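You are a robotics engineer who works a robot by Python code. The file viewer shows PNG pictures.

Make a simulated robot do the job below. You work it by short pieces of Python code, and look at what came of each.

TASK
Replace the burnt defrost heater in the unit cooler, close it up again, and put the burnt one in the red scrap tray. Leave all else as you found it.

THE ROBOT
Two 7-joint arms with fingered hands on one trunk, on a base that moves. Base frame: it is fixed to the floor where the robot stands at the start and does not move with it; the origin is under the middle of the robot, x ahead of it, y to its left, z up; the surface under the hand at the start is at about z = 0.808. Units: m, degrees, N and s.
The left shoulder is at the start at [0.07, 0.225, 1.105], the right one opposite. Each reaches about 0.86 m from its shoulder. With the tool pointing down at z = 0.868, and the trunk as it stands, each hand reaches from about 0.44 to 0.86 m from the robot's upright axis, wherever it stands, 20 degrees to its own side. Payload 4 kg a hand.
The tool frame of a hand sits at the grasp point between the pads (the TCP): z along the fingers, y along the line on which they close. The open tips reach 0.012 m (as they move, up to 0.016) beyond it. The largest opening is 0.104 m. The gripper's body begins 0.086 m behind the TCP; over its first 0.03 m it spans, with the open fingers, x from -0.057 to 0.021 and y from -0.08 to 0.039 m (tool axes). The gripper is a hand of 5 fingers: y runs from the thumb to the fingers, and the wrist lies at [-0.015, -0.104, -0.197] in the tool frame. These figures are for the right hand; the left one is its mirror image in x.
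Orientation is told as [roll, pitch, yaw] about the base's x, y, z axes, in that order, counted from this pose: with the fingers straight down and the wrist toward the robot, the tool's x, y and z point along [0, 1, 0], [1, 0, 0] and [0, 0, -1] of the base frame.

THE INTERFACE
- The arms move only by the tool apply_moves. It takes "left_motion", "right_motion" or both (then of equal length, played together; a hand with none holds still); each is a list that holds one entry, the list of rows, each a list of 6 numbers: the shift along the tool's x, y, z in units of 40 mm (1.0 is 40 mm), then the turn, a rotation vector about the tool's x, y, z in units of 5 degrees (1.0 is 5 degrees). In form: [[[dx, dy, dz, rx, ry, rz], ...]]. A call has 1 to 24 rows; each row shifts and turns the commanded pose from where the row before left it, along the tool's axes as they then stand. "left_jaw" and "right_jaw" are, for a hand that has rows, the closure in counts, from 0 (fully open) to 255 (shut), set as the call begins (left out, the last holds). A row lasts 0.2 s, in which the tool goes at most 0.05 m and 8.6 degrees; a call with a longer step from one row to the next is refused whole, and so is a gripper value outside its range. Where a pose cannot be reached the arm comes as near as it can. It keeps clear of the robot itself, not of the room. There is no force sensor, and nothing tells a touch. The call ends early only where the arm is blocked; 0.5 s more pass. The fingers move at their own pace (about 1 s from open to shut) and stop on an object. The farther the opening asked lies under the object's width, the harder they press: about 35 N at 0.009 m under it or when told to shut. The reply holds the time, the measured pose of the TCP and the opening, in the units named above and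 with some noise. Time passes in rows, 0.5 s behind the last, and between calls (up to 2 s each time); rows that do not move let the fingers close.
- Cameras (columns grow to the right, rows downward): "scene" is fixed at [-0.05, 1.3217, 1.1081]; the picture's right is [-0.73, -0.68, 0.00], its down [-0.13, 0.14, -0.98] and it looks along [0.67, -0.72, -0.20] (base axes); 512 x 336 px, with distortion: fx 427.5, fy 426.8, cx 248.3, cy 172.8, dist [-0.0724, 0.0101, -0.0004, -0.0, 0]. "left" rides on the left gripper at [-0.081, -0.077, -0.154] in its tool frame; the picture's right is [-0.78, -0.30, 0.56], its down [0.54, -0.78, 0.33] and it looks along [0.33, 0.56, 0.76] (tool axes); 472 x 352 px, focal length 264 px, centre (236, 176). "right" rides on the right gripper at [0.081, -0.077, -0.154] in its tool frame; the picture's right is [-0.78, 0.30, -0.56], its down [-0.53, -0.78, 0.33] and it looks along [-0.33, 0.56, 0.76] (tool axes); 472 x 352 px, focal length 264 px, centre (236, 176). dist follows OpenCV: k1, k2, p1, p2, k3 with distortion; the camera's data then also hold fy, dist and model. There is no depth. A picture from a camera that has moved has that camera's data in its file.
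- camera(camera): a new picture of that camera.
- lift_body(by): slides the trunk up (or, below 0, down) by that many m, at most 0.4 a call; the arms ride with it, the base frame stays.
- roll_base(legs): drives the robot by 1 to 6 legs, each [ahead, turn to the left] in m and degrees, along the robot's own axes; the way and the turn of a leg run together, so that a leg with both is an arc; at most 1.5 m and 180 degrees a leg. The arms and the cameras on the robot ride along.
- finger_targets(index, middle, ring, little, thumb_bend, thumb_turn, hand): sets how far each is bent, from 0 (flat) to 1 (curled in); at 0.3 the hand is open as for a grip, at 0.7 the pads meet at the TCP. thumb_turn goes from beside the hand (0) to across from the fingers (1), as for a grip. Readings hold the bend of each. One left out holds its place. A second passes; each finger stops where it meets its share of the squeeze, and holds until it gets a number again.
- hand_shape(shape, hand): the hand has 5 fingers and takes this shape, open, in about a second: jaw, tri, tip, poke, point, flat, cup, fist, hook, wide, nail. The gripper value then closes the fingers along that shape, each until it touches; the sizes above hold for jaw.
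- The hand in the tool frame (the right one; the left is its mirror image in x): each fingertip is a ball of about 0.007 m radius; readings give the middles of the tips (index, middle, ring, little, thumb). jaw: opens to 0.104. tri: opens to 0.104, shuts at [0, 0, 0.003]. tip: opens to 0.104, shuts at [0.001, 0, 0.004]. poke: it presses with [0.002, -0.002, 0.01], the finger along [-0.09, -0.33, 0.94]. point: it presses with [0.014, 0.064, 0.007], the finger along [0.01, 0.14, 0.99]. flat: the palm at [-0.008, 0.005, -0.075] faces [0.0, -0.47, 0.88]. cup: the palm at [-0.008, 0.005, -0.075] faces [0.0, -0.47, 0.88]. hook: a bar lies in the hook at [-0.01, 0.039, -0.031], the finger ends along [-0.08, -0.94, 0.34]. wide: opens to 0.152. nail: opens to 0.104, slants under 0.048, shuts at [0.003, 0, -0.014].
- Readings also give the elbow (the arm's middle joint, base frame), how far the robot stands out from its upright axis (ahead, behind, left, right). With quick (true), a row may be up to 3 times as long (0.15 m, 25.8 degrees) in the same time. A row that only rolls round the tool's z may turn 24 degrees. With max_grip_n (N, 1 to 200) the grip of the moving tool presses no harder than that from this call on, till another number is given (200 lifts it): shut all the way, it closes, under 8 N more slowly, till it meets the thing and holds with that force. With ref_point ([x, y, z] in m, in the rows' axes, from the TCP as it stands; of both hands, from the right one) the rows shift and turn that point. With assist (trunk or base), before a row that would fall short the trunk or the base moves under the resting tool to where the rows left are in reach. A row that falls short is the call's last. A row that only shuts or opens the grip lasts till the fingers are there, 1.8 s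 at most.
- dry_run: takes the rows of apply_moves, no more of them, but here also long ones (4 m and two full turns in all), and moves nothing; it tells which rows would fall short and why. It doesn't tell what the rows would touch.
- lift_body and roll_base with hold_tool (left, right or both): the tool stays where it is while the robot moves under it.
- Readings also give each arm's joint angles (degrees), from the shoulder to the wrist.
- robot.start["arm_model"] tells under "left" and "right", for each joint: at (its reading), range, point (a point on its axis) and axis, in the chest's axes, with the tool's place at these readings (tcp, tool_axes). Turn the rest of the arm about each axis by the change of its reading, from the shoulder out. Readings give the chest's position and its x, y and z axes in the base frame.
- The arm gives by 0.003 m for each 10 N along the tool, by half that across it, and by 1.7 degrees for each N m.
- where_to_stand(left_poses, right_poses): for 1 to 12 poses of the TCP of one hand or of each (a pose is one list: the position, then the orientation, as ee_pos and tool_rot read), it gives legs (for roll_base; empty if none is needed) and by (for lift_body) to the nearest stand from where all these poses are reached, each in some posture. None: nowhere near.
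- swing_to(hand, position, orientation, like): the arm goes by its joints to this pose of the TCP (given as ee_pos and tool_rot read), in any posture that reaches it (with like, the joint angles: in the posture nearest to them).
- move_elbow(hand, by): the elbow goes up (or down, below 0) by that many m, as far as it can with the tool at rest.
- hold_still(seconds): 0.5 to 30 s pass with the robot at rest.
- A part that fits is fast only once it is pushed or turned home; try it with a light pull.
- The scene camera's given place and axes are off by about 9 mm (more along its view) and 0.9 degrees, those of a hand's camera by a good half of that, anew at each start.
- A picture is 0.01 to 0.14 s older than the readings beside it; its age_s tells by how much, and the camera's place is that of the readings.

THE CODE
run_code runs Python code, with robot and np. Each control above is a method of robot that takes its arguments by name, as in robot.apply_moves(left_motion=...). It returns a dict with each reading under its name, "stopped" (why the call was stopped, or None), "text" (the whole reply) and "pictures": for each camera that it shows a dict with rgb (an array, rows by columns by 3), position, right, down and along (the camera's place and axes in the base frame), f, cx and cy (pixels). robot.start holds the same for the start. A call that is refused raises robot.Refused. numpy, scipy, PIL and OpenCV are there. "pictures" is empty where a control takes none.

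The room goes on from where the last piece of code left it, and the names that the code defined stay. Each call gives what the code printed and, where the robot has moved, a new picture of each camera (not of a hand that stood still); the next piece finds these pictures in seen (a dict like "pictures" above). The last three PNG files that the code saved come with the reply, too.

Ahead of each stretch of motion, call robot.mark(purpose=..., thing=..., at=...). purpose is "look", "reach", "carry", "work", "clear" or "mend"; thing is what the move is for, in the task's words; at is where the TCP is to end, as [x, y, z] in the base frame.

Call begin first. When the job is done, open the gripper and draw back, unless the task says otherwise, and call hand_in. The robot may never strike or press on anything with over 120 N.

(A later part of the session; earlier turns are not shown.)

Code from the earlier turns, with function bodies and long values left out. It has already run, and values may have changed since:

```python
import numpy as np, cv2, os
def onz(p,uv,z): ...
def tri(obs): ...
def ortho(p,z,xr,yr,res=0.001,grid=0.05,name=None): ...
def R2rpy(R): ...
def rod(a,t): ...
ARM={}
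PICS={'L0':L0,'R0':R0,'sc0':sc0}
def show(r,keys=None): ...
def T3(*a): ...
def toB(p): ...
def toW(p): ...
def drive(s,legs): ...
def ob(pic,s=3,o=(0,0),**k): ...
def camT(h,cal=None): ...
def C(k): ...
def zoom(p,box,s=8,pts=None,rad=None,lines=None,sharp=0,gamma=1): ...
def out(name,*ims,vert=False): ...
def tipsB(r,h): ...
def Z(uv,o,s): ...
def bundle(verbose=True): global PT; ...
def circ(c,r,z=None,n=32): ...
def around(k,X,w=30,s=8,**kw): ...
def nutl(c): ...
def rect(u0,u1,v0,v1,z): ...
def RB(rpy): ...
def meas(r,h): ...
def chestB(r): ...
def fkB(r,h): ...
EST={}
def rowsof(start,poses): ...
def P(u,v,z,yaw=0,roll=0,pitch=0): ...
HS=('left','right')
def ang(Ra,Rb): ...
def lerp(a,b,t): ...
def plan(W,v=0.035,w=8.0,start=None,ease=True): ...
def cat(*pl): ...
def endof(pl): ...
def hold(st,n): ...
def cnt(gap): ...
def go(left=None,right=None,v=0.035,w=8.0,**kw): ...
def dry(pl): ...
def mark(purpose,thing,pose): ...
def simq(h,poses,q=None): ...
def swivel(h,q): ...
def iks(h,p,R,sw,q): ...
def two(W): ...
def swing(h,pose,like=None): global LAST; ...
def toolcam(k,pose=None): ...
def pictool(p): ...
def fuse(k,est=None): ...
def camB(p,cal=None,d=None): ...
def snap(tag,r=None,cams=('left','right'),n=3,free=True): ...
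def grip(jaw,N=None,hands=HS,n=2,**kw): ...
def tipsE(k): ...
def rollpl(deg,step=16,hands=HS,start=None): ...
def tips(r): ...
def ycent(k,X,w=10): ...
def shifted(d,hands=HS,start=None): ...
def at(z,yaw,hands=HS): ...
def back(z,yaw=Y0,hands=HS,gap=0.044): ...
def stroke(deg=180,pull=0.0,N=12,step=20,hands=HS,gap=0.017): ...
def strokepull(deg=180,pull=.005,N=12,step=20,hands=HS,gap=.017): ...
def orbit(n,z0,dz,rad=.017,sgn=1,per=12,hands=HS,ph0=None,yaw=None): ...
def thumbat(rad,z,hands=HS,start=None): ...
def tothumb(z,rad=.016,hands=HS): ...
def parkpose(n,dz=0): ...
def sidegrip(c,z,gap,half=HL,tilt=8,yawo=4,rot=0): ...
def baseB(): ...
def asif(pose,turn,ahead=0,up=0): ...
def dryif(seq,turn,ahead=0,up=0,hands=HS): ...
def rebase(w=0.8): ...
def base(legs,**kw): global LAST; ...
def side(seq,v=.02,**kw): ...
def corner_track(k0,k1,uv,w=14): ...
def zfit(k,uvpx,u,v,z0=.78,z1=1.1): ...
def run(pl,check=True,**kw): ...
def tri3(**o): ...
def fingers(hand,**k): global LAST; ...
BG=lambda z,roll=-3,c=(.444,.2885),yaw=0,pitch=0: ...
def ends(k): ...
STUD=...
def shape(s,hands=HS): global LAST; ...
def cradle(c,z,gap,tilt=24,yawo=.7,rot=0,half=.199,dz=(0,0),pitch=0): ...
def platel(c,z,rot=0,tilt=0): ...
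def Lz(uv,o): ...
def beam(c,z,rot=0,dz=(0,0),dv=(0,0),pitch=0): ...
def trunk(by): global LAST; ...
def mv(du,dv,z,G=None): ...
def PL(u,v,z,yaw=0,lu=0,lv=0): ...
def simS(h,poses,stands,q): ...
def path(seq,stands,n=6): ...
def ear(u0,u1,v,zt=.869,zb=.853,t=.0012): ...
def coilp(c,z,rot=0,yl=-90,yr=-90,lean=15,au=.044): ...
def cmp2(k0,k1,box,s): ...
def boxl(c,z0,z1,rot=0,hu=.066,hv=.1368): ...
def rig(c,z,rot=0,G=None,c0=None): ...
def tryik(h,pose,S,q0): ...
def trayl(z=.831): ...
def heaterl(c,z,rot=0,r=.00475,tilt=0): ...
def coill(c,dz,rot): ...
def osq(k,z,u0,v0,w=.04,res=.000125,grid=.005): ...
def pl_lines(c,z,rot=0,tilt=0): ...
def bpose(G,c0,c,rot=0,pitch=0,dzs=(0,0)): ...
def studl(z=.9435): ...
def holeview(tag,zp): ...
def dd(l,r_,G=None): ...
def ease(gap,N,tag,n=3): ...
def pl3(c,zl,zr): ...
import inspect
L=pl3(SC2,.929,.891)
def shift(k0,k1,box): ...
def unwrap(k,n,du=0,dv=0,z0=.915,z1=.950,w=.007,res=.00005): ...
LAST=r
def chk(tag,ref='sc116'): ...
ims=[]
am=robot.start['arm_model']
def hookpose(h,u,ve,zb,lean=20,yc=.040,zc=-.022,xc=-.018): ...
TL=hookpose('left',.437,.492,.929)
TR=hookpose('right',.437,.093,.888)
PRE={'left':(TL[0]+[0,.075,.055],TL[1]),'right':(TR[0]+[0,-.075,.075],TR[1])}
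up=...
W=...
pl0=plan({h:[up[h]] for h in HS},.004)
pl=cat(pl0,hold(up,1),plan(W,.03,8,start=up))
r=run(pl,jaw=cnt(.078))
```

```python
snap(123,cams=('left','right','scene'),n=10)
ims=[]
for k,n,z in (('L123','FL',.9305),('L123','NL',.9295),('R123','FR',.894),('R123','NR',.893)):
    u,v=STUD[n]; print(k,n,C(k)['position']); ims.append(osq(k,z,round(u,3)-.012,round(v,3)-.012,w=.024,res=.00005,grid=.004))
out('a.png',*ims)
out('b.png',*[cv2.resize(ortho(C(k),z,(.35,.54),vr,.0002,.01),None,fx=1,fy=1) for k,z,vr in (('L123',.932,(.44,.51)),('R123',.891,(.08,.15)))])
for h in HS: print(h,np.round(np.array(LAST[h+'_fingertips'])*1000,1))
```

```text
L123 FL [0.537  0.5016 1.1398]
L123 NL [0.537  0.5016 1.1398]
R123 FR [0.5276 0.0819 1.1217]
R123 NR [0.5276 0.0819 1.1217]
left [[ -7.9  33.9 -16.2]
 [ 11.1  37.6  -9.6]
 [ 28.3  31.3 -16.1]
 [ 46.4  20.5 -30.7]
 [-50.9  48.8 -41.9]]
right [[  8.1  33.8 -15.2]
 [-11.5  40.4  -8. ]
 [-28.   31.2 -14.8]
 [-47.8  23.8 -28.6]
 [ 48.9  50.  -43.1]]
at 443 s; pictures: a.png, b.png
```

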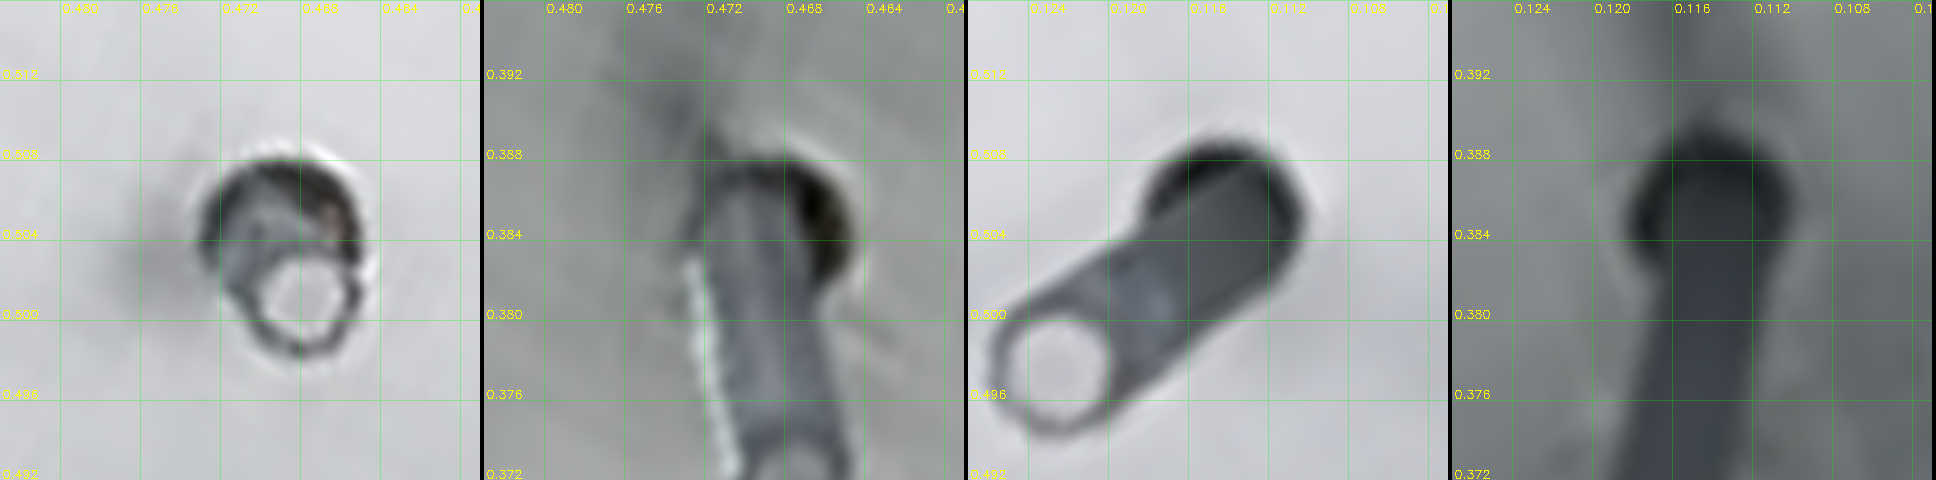

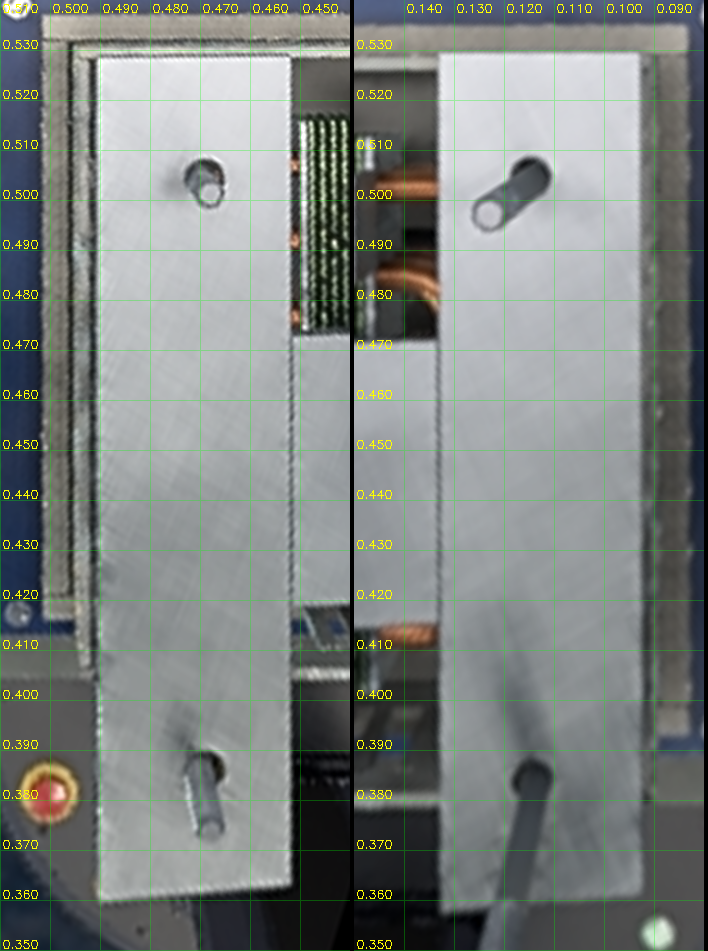

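```python
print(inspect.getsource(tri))
pL,RL=EST['left']; 
def tool(X,h='left'): return EST[h][1].T@(np.array(X)-EST[h][0])*1000
def oh(t,lean=20): a=np.radians(lean); return np.round([t[0],t[1]*np.cos(a)-t[2]*np.sin(a),-t[1]*np.sin(a)-t[2]*np.cos(a)],1)
S=lambda x,y:(270+x/8-.5,80+y/8-.5)
def ray(p,uv):
    X=onz(p,uv,0.5); X=np.array(X).ravel(); d=X-p['position']; return p['position'],d/np.linalg.norm(d)
for nm,a,b in (('thumbtip',S(400,490),(232,96)),('IP',S(472,408),(222,116)),('MCP',S(560,290),(192,147))):
    o1,d1=ray(C('sc123'),a); o2,d2=ray(C('L123'),b)
    t=np.linalg.lstsq(np.c_[d1,-d2],o2-o1,rcond=None)[0]; X=(o1+t[0]*d1+o2+t[1]*d2)/2
    print(nm,np.round(tool(X),1),oh(tool(X)),np.linalg.norm(o1+t[0]*d1-o2-t[1]*d2))
for nm,a,x in (('iPIP',S(568,508),-8),('mPIP',S(655,540),11),('rPIP',S(758,520),29),('lPIP',S(865,465),47),('iMCP',S(600,300),-8),('mMCP',S(688,312),11),('rMCP',S(790,300),29),('mDIP',S(680,625),11)):
    o1,d1=ray(C('sc123'),a); t=(x/1000-RL[:,0]@(o1-pL))/(RL[:,0]@d1); X=o1+t*d1; print(nm,np.round(tool(X),1),oh(tool(X)))
```

```text
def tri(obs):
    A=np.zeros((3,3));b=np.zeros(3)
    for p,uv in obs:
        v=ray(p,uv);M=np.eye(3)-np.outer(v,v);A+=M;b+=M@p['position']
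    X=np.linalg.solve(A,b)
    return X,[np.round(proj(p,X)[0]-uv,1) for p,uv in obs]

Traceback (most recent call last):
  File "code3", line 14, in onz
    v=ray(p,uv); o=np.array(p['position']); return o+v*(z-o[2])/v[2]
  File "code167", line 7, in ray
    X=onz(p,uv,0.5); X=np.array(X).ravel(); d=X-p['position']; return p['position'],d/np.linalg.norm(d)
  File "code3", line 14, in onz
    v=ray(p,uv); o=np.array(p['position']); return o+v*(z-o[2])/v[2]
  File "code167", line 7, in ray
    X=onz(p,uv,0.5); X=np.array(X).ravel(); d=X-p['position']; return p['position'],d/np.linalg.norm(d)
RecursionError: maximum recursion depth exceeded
at 443 s; pictures: none, as the robot has not moved
```

```python
import linecache,re
src=''.join(linecache.getlines('code3')); i=src.index('def ray'); j=src.index('\ndef ',i+5); print(src[i:j]); exec(src[i:j],globals())
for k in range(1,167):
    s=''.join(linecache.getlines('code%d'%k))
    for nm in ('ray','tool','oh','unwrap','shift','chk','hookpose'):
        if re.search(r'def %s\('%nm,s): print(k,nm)
Sx=lambda x,y:(270+x/8-.5,80+y/8-.5)
for nm,a,b in (('thumbtip',Sx(400,490),(232,96)),('IP',Sx(472,408),(222,116)),('MCP',Sx(560,290),(192,147))):
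    X,res=tri([(C('sc123'),np.array(a)),(C('L123'),np.array(b))]); print(nm,np.round(tool(X),1),oh(tool(X)),res)
for nm,a,x in (('iPIP',Sx(568,508),-8),('mPIP',Sx(655,540),11),('rPIP',Sx(758,520),29),('lPIP',Sx(865,465),47),('iMCP',Sx(600,300),-8),('mMCP',Sx(688,312),11),('rMCP',Sx(790,300),29),('mDIP',Sx(680,625),11)):
    o1=C('sc123')['position']; d1=ray(C('sc123'),np.array(a)); t=(x/1000-RL[:,0]@(o1-pL))/(RL[:,0]@d1); X=o1+t*d1; print(nm,np.round(tool(X),1),oh(tool(X)))
```

```text
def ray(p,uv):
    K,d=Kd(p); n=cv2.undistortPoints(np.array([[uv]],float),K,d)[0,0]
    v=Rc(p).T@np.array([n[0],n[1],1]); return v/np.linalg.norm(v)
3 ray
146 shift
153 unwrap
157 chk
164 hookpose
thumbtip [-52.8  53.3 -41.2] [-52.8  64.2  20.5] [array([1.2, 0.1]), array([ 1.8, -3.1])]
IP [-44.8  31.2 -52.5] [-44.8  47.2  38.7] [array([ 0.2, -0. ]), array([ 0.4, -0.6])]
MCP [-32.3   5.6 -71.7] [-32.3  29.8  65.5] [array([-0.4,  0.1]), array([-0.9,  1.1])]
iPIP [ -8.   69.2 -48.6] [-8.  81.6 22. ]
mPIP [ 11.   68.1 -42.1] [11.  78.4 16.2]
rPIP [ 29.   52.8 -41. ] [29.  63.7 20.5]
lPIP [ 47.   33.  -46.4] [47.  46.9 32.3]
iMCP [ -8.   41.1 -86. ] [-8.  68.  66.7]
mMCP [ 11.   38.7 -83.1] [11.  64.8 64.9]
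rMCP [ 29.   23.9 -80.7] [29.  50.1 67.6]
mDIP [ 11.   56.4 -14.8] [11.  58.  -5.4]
at 443 s; pictures: none, as the robot has not moved
```

```python
mark('mend','fan bridge',EST['left'])
r=fingers('left',little=0.25,thumb_bend=0.0,thumb_turn=0.0)
r=fingers('right',little=0.25)
for h in HS:
    print(h,[oh(np.array(t)*1000).tolist() for t in LAST[h+'_fingertips']])
snap(124,cams=('left','right','scene'))
out('a.png',zoom(C('sc124'),(290,80,470,190),10,gamma=.7))
out('b.png',*[cv2.resize(PICS[k+'124']['rgb'],None,fx=2,fy=2,interpolation=cv2.INTER_CUBIC) for k in 'LR'])
```

```text
None [0.4557 0.5245 0.9745] gap 0.1306 [0.59, 0.52, 0.58, 0.57, 0.07, 0.02] [[-7.9, 33.9, -16.2], [11.1, 37.6, -9.6], [28.3, 31.3, -16.1], [45.1, 27.9, -19.2], [-108.0, -44.0, -88.8]]
None [0.455  0.0647 0.9559] gap 0.0357 [0.59, 0.52, 0.57, 0.57, 0.77, 0.13] [[7.6, 33.3, -15.9], [-11.7, 36.8, -9.8], [-28.0, 31.2, -14.8], [-45.4, 29.5, -17.6], [49.9, 48.1, -42.5]]
left [[-7.9, 37.4, 3.6], [11.1, 38.6, -3.8], [28.3, 34.9, 4.4], [47.2, 54.8, -1.8], [-107.2, -12.2, 100.3]]
right [[7.6, 36.7, 3.6], [-11.7, 37.9, -3.4], [-28.0, 34.4, 3.2], [-45.4, 33.7, 6.4], [49.9, 59.7, 23.5]]
at 446 s; pictures: scene, right, left, a.png, b.png
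```

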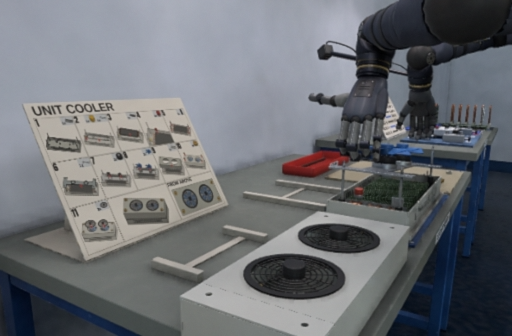

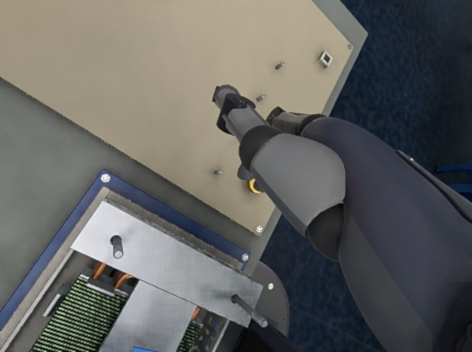

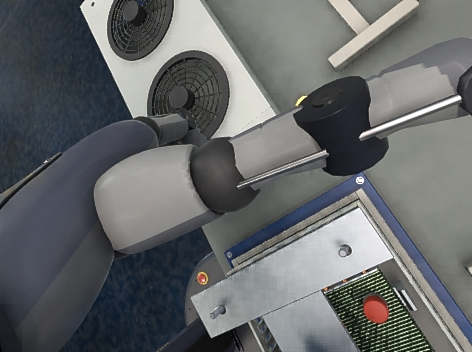

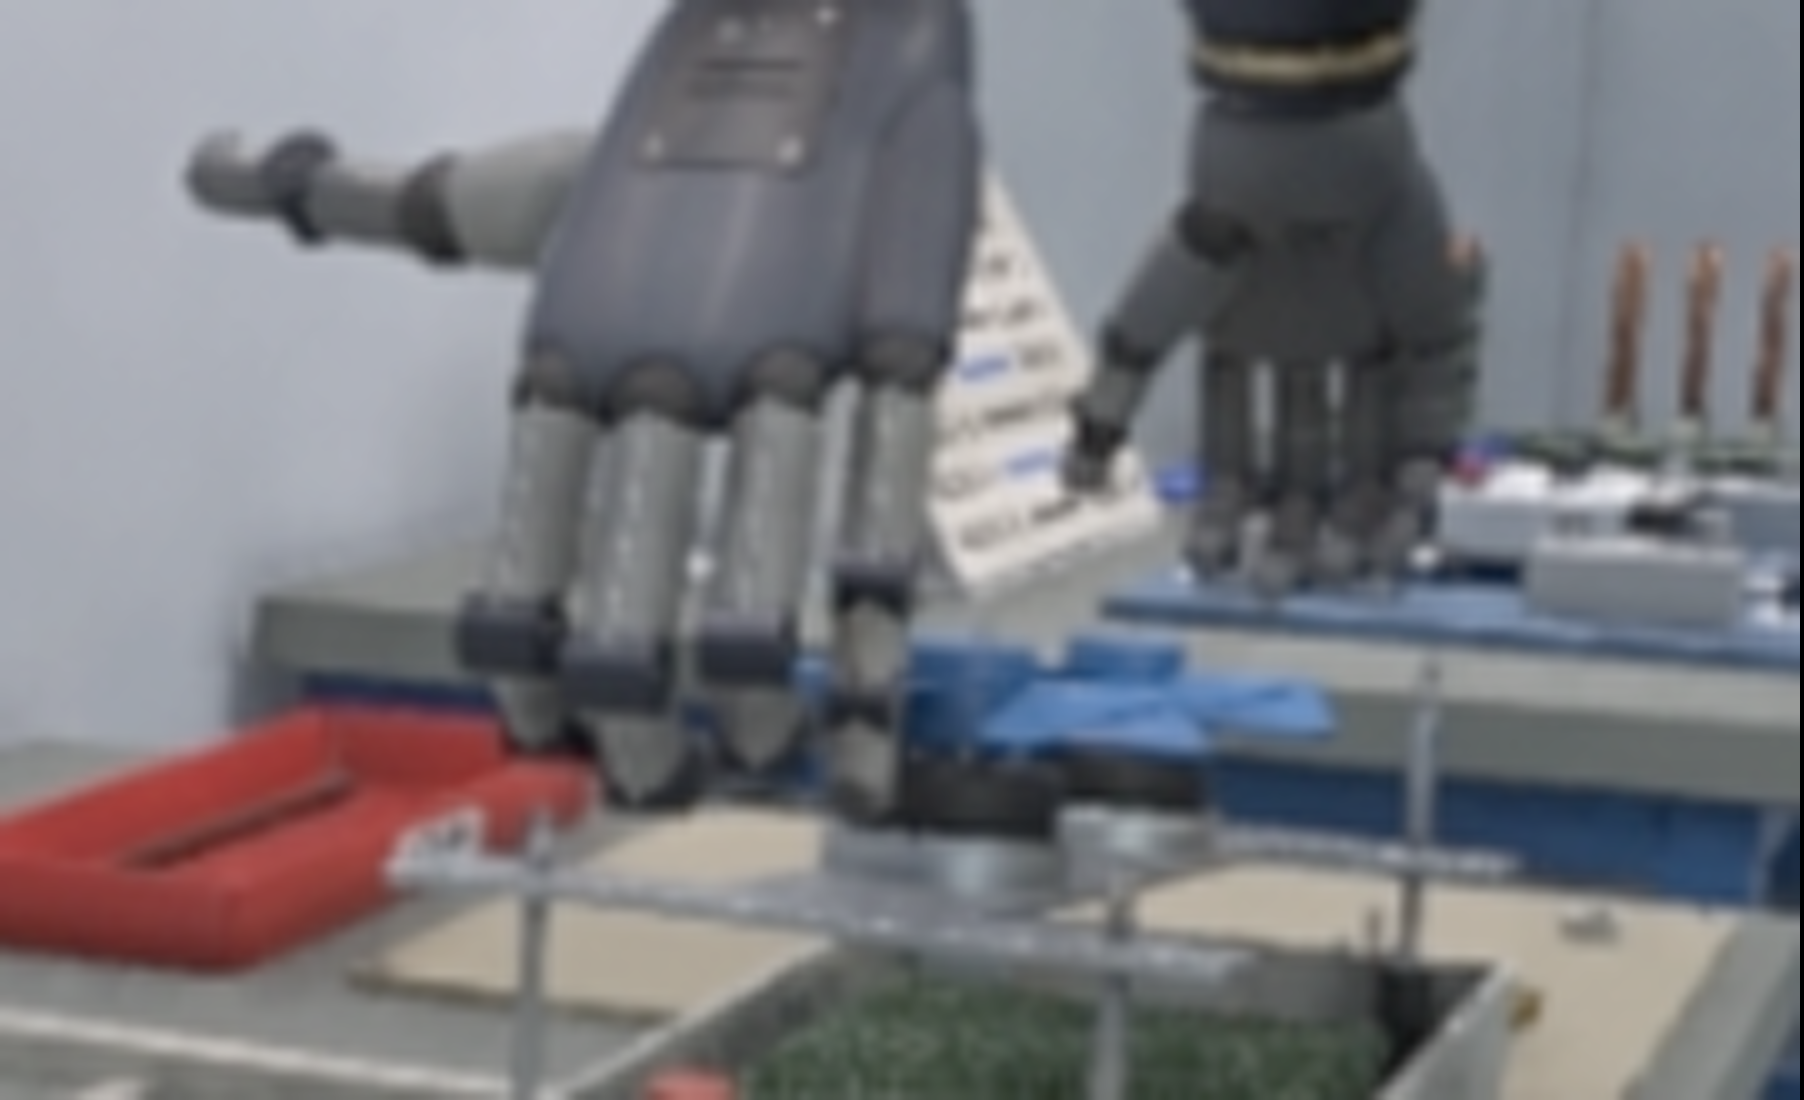

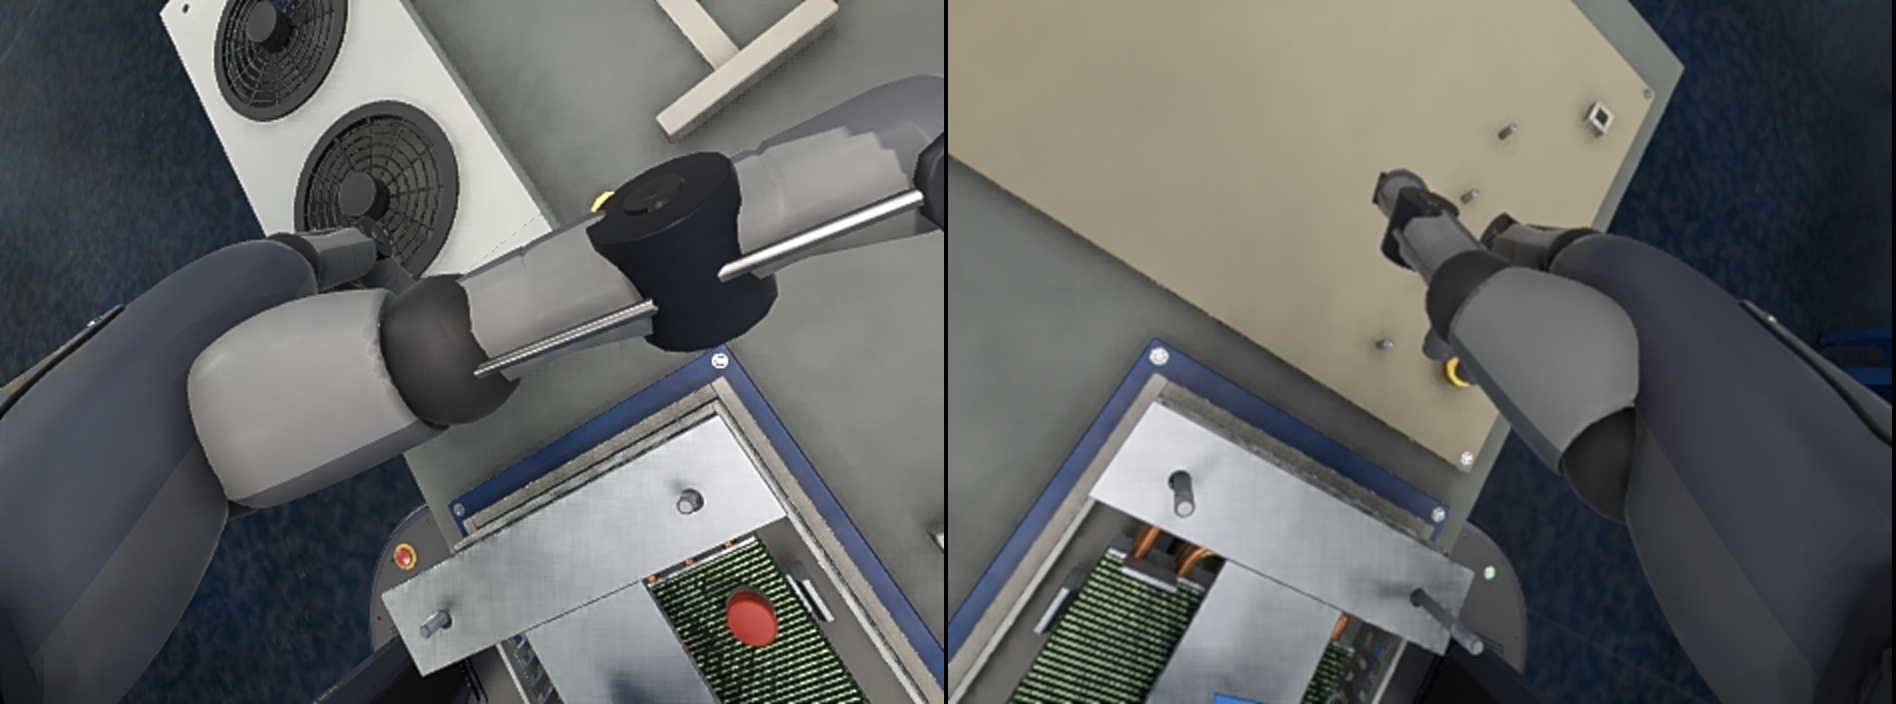

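```python
RLh=TL[1]; RRh=TR[1]
HKL=lambda u,v,z:(np.array([u,v,z]),RLh); HKR=lambda u,v,z:(np.array([u,v,z]),RRh)
mark('mend','fan bridge',HKR(.447,.1432,.875))
r=go(left=[HKL(.448,.490,.925),HKL(.447,.470,.9085)],right=[HKR(.448,.098,.892),HKR(.447,.1145,.8755)],v=.022); show(r)
for h in HS: print(h,[oh(np.array(t)*1000).tolist() for t in LAST[h+'_fingertips']])
snap(125,cams=('left','right','scene'))
out('a.png',zoom(C('sc125'),(300,115,470,205),11,gamma=.7))
out('b.png',*[cv2.resize(PICS[k+'125']['rgb'],None,fx=2,fy=2,interpolation=cv2.INTER_CUBIC) for k in 'LR'])
```

```text
l [0.4464 0.4715 0.9063] [ 0.5 20.  90.2] err mm [-0.6  1.5 -2.2] [-0.   0.5  0. ] gap 0.1319 bend [0.59, 0.52, 0.58, 0.25, 0.0]
r [0.4455 0.1157 0.8762] [  0.3  20.2 -89.8] err mm [-1.5  1.2  0.7] [ 0.2 -0.3  0.1] gap 0.0357 bend [0.59, 0.52, 0.57, 0.29, 0.77]
stopped: None t 447.6
left [0.3492 0.5474 0.9063] [0.5, 20.0, 101.1] gap 0.1319 bend [0.59, 0.52, 0.58, 0.25, 0.0, 0.02] q [63.7, 36.3, -81.9, 100.8, 60.8, -101.8, 153.1]
right [0.4156 0.1979 0.8762] [0.3, 20.2, -78.9] gap 0.0357 bend [0.59, 0.52, 0.57, 0.29, 0.77, 0.13] q [80.5, 37.3, -109.5, 99.8, -109.6, 82.2, -21.7]
base [-0.0978, 0.2899, 10.9] chest [-0.0971, 0.2911, 1.2754]
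left [[-7.9, 37.4, 3.6], [11.1, 38.6, -3.8], [28.3, 34.9, 4.4], [49.1, 63.9, -0.8], [-107.2, -12.2, 100.3]]
right [[7.6, 36.7, 3.6], [-11.7, 37.9, -3.4], [-28.0, 34.4, 3.2], [-49.0, 58.9, -1.0], [49.9, 59.7, 23.5]]
at 448 s; pictures: scene, right, left, a.png, b.png
```

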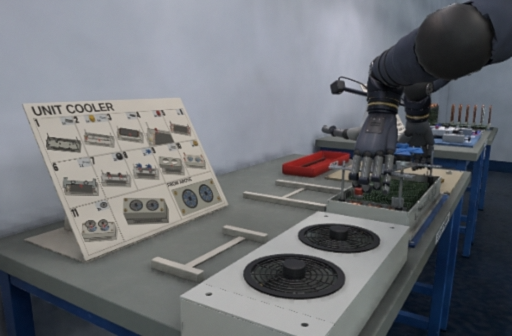

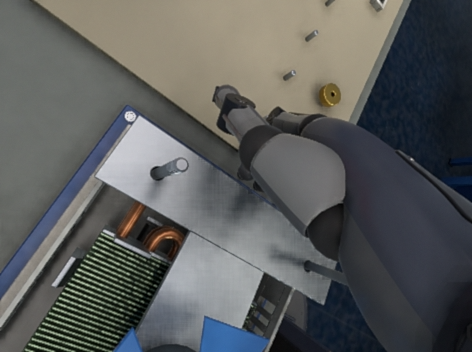

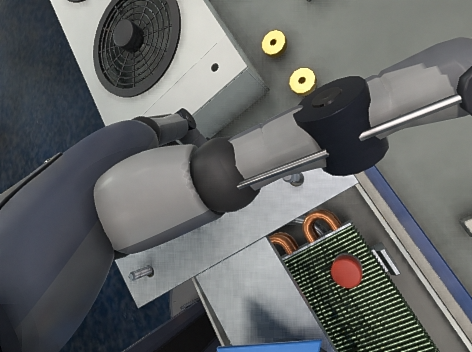

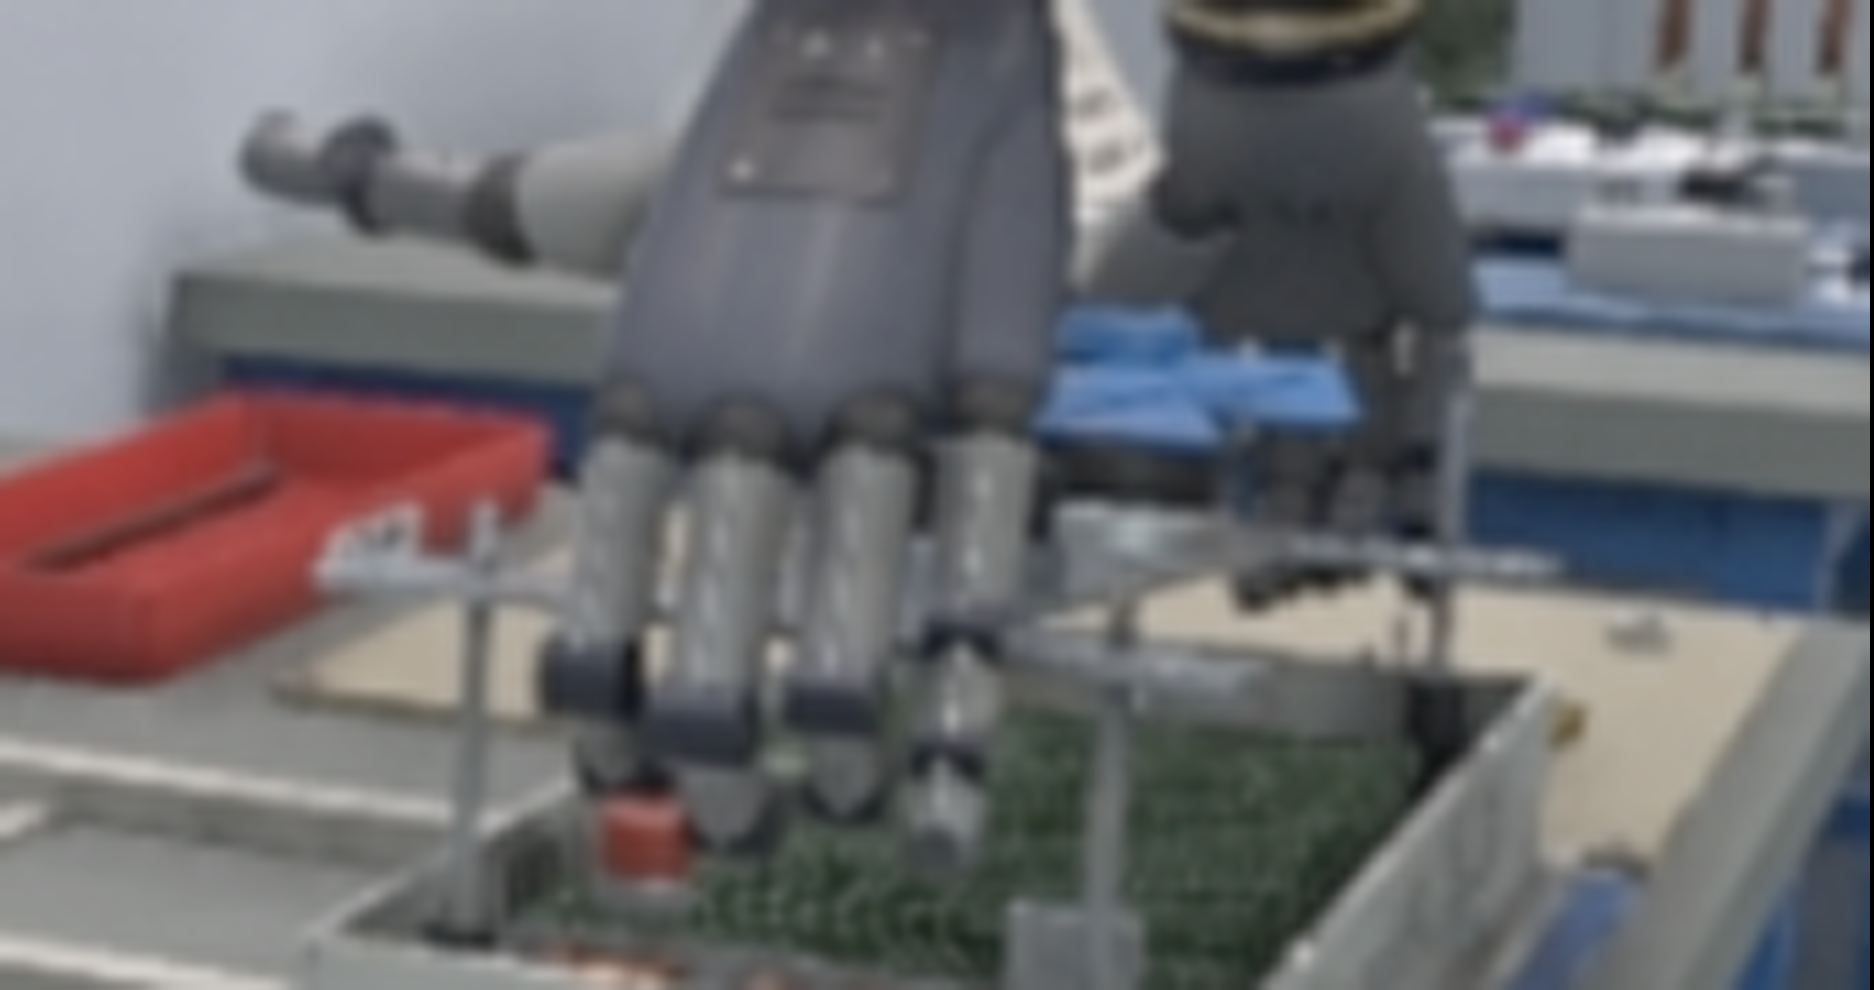

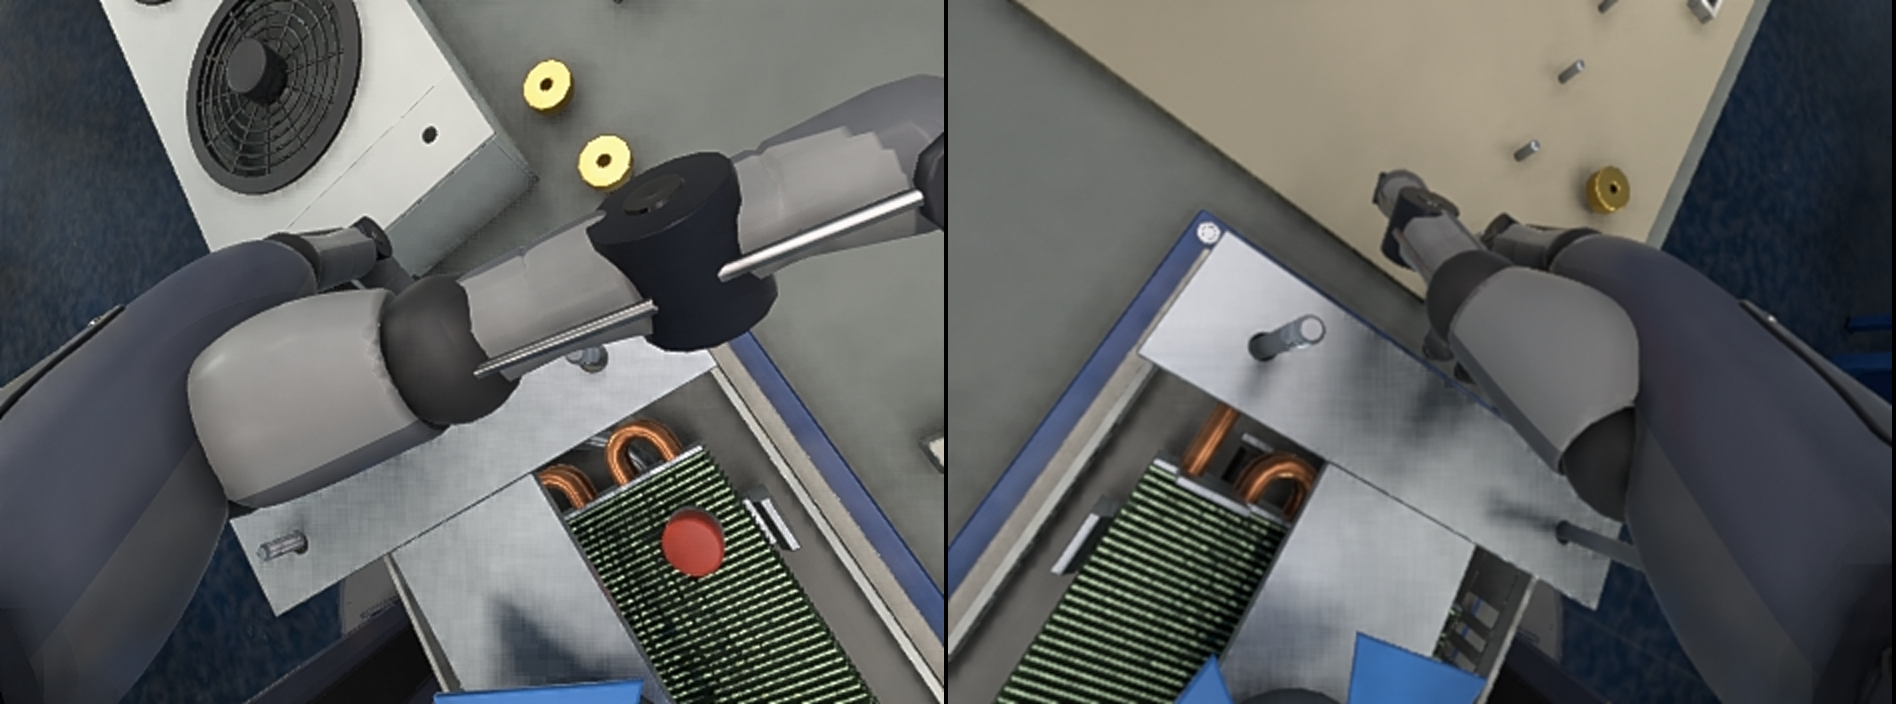

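```python
rebase(0.8)
tl=HKL(.4475,.4335,.9085); tr=HKR(.447,.1425,.874)
mark('mend','fan bridge',tr)
r=go(left=[HKL(.4475,.462,.9085),tl],right=[HKR(.447,.119,.874),tr],v=.008,free=False); show(r)
def ftips(): 
    for h in HS: print(h,[oh(np.array(t)*1000).tolist() for t in LAST[h+'_fingertips'][:4]])
ftips()
def chk2(tag,ref):
    snap(tag,cams=('left','right','scene'),free=False,n=5); k='sc%s'%tag; o=[]
    for nm,b in (('FLbar',(331,164,347,174)),('NRbar',(429,163,445,170)),('panL',(324,196,345,212)),('panR',(434,174,446,192))):
        try: o.append((nm,shift(ref,k,b)))
        except Exception as e: o.append((nm,None))
    print(*o)
    out('a.png',zoom(C(k),(300,125,460,215),10,gamma=.7,lines=L[:2],pts=[[*STUD[n],.9437] for n in STUD]))
    out('b.png',*[cv2.resize(PICS[k+str(tag)]['rgb'],None,fx=2,fy=2,interpolation=cv2.INTER_CUBIC) for k in 'LR'])
chk2(126,'sc125')
```

```text
l [0.4477 0.4357 0.9093] [-0.2 20.2 89.7] err mm [0.2 2.2 0.8] [-0.2 -0.2 -0.2] gap 0.1319 bend [0.59, 0.52, 0.58, 0.23, 0.0]
r [0.4473 0.1424 0.8756] [ -0.2  19.9 -89.8] err mm [ 0.3 -0.1  1.6] [-0.1  0.2  0.3] gap 0.0357 bend [0.59, 0.52, 0.57, 0.27, 0.77]
stopped: None t 449.3
left [0.3572 0.5125 0.9093] [-0.2, 20.2, 100.6] gap 0.1319 bend [0.59, 0.52, 0.58, 0.23, 0.0, 0.02] q [65.1, 31.2, -83.2, 99.2, 61.4, -102.8, 156.5]
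right [0.4123 0.2244 0.8756] [-0.2, 19.9, -78.9] gap 0.0357 bend [0.59, 0.52, 0.57, 0.27, 0.77, 0.13] q [80.2, 33.2, -108.7, 98.0, -108.4, 83.7, -20.0]
base [-0.0978, 0.2899, 10.9] chest [-0.0976, 0.2908, 1.2733]
left [[-7.9, 37.4, 3.6], [11.1, 38.6, -3.8], [28.3, 34.9, 4.4], [48.9, 64.3, 0.1]]
right [[7.6, 36.7, 3.6], [-11.7, 37.9, -3.4], [-28.0, 34.4, 3.2], [-48.0, 61.9, -0.5]]
('FLbar', (0.986, array([-0.03,  0.08]))) ('NRbar', (0.937, array([-0.01,  0.02]))) ('panL', (0.993, array([-0.04,  0.02]))) ('panR', (0.995, array([-0.02, -0.02])))
at 449 s; pictures: scene, right, left, a.png, b.png
```

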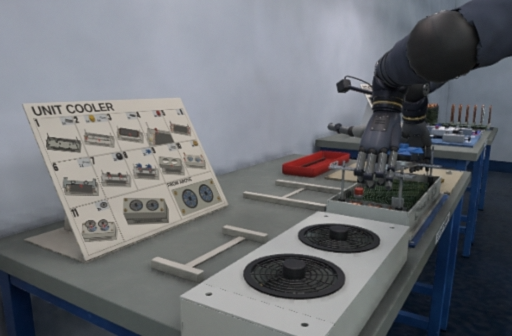

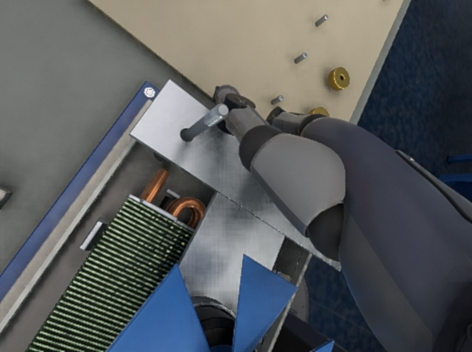

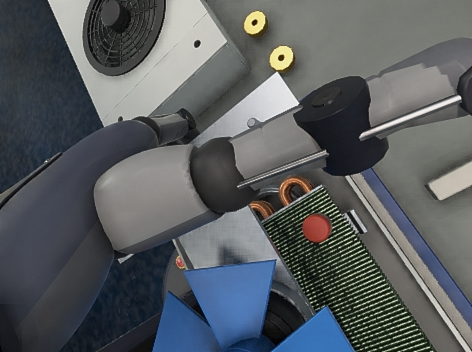

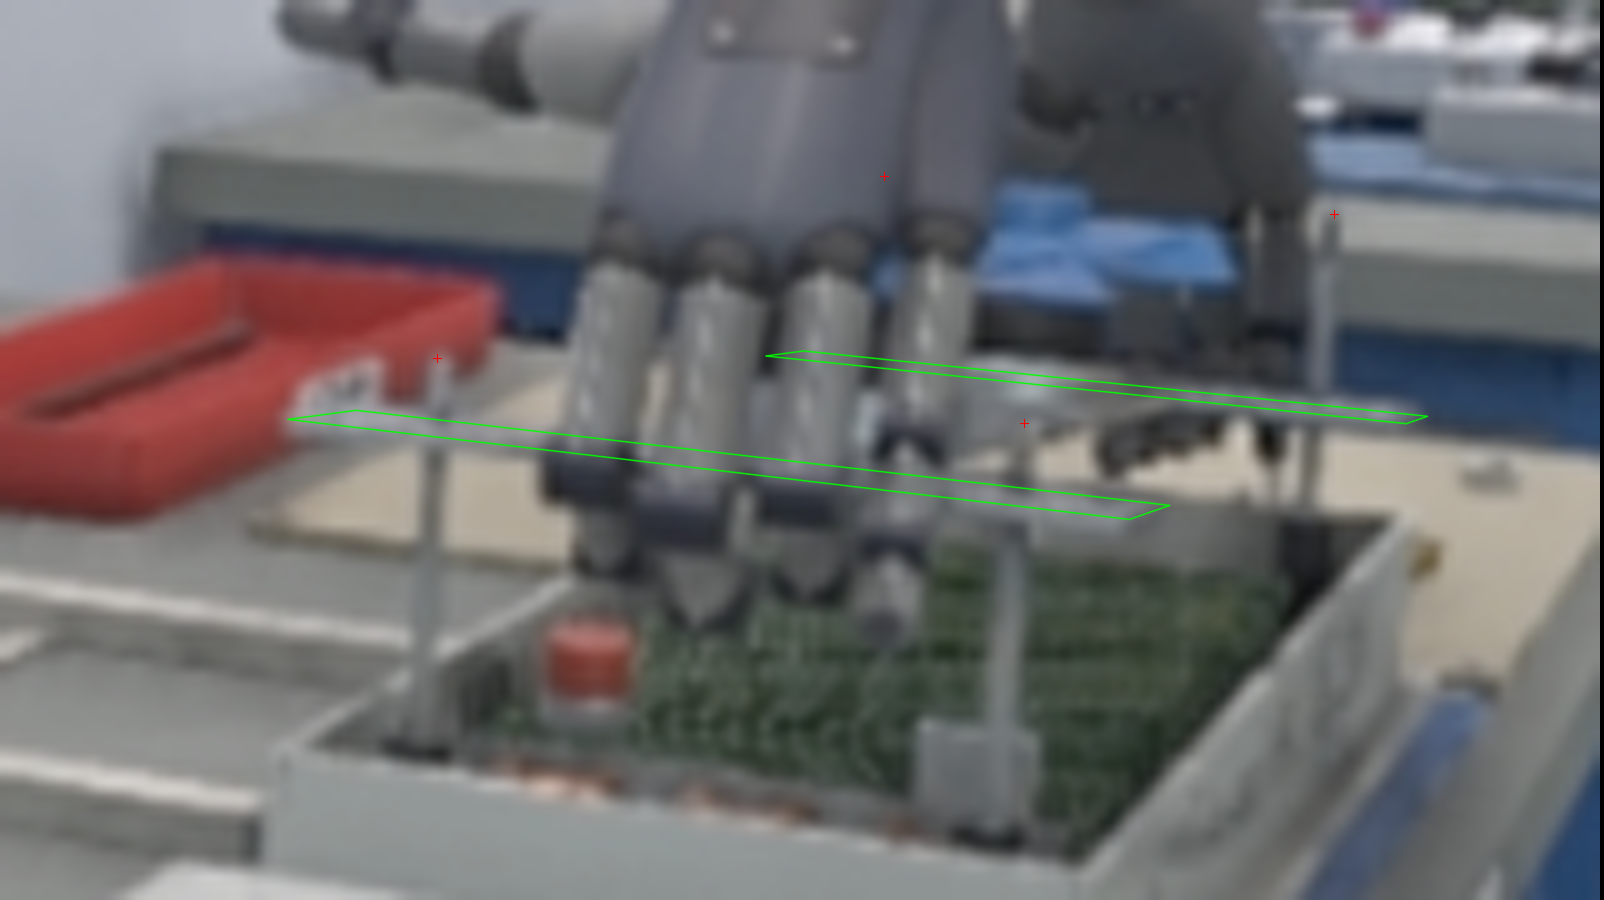

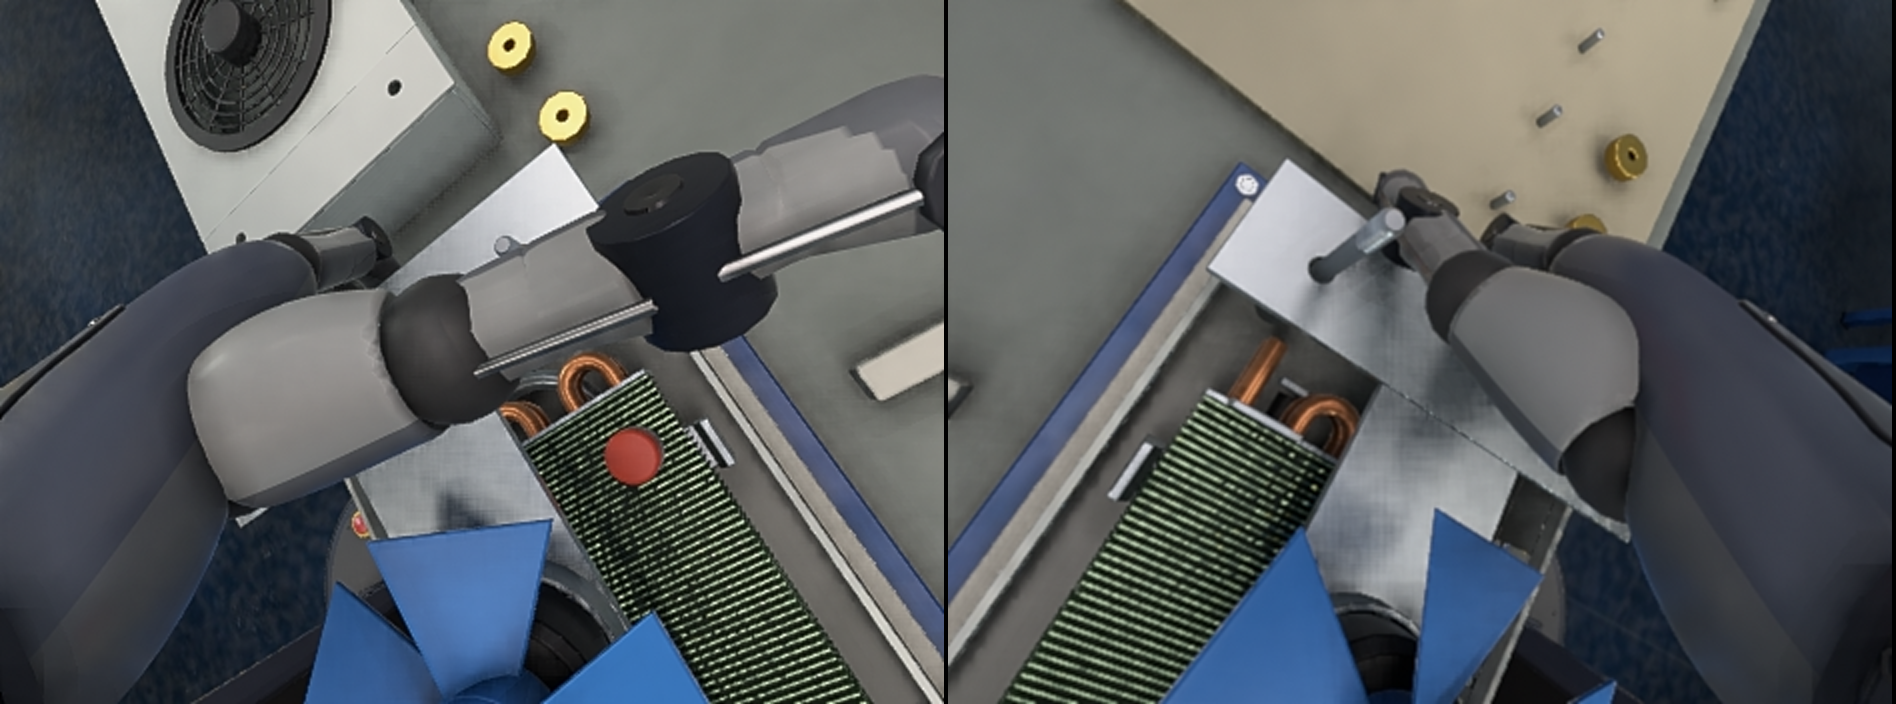

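```python
tl=HKL(.4460,.4240,.9045); tr=HKR(.4440,.1425,.8865)
mark('mend','fan bridge',tr)
r=go(left=[HKL(.447,.426,.906),tl],right=[HKR(.447,.1425,.877),tr],v=.003,free=False,max_grip_n=200); show(r); ftips()
chk2(127,'sc126')
```

```text
l [0.448  0.4327 0.9068] [ 0.4 19.7 89.2] err mm [2.  8.7 2.3] [ 0.3  0.4 -0.9] gap 0.1319 bend [0.59, 0.52, 0.58, 0.25, 0.0]
r [0.443  0.144  0.8804] [ -0.3  21.2 -89.6] err mm [-1.   1.5 -6.1] [1.2 0.3 0.5] gap 0.0356 bend [0.57, 0.52, 0.55, 0.25, 0.77]
stopped: None t 451.1
left [0.3581 0.5096 0.9068] [0.4, 19.7, 100.1] gap 0.1319 bend [0.59, 0.52, 0.58, 0.25, 0.0, 0.02] q [65.0, 30.4, -83.3, 98.8, 61.3, -103.2, 156.0]
right [0.4078 0.2252 0.8804] [-0.3, 21.2, -78.7] gap 0.0356 bend [0.57, 0.52, 0.55, 0.25, 0.77, 0.13] q [80.6, 34.6, -108.1, 99.9, -108.1, 83.3, -20.1]
base [-0.0978, 0.2899, 10.9] chest [-0.0952, 0.2934, 1.2727]
left [[-7.9, 37.4, 3.6], [11.1, 38.6, -3.8], [28.3, 34.9, 4.4], [48.9, 64.3, 0.1]]
right [[8.7, 38.3, 3.0], [-11.7, 37.9, -3.4], [-27.7, 37.5, 2.7], [-48.1, 63.7, -0.8]]
('FLbar', (0.994, array([0.03, 0.06]))) ('NRbar', (0.961, array([0.24, 0.08]))) ('panL', (0.993, array([ 0.09, -0.09]))) ('panR', (0.99, array([0.07, 0.01])))
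at 451 s; pictures: scene, right, left, a.png, b.png
```

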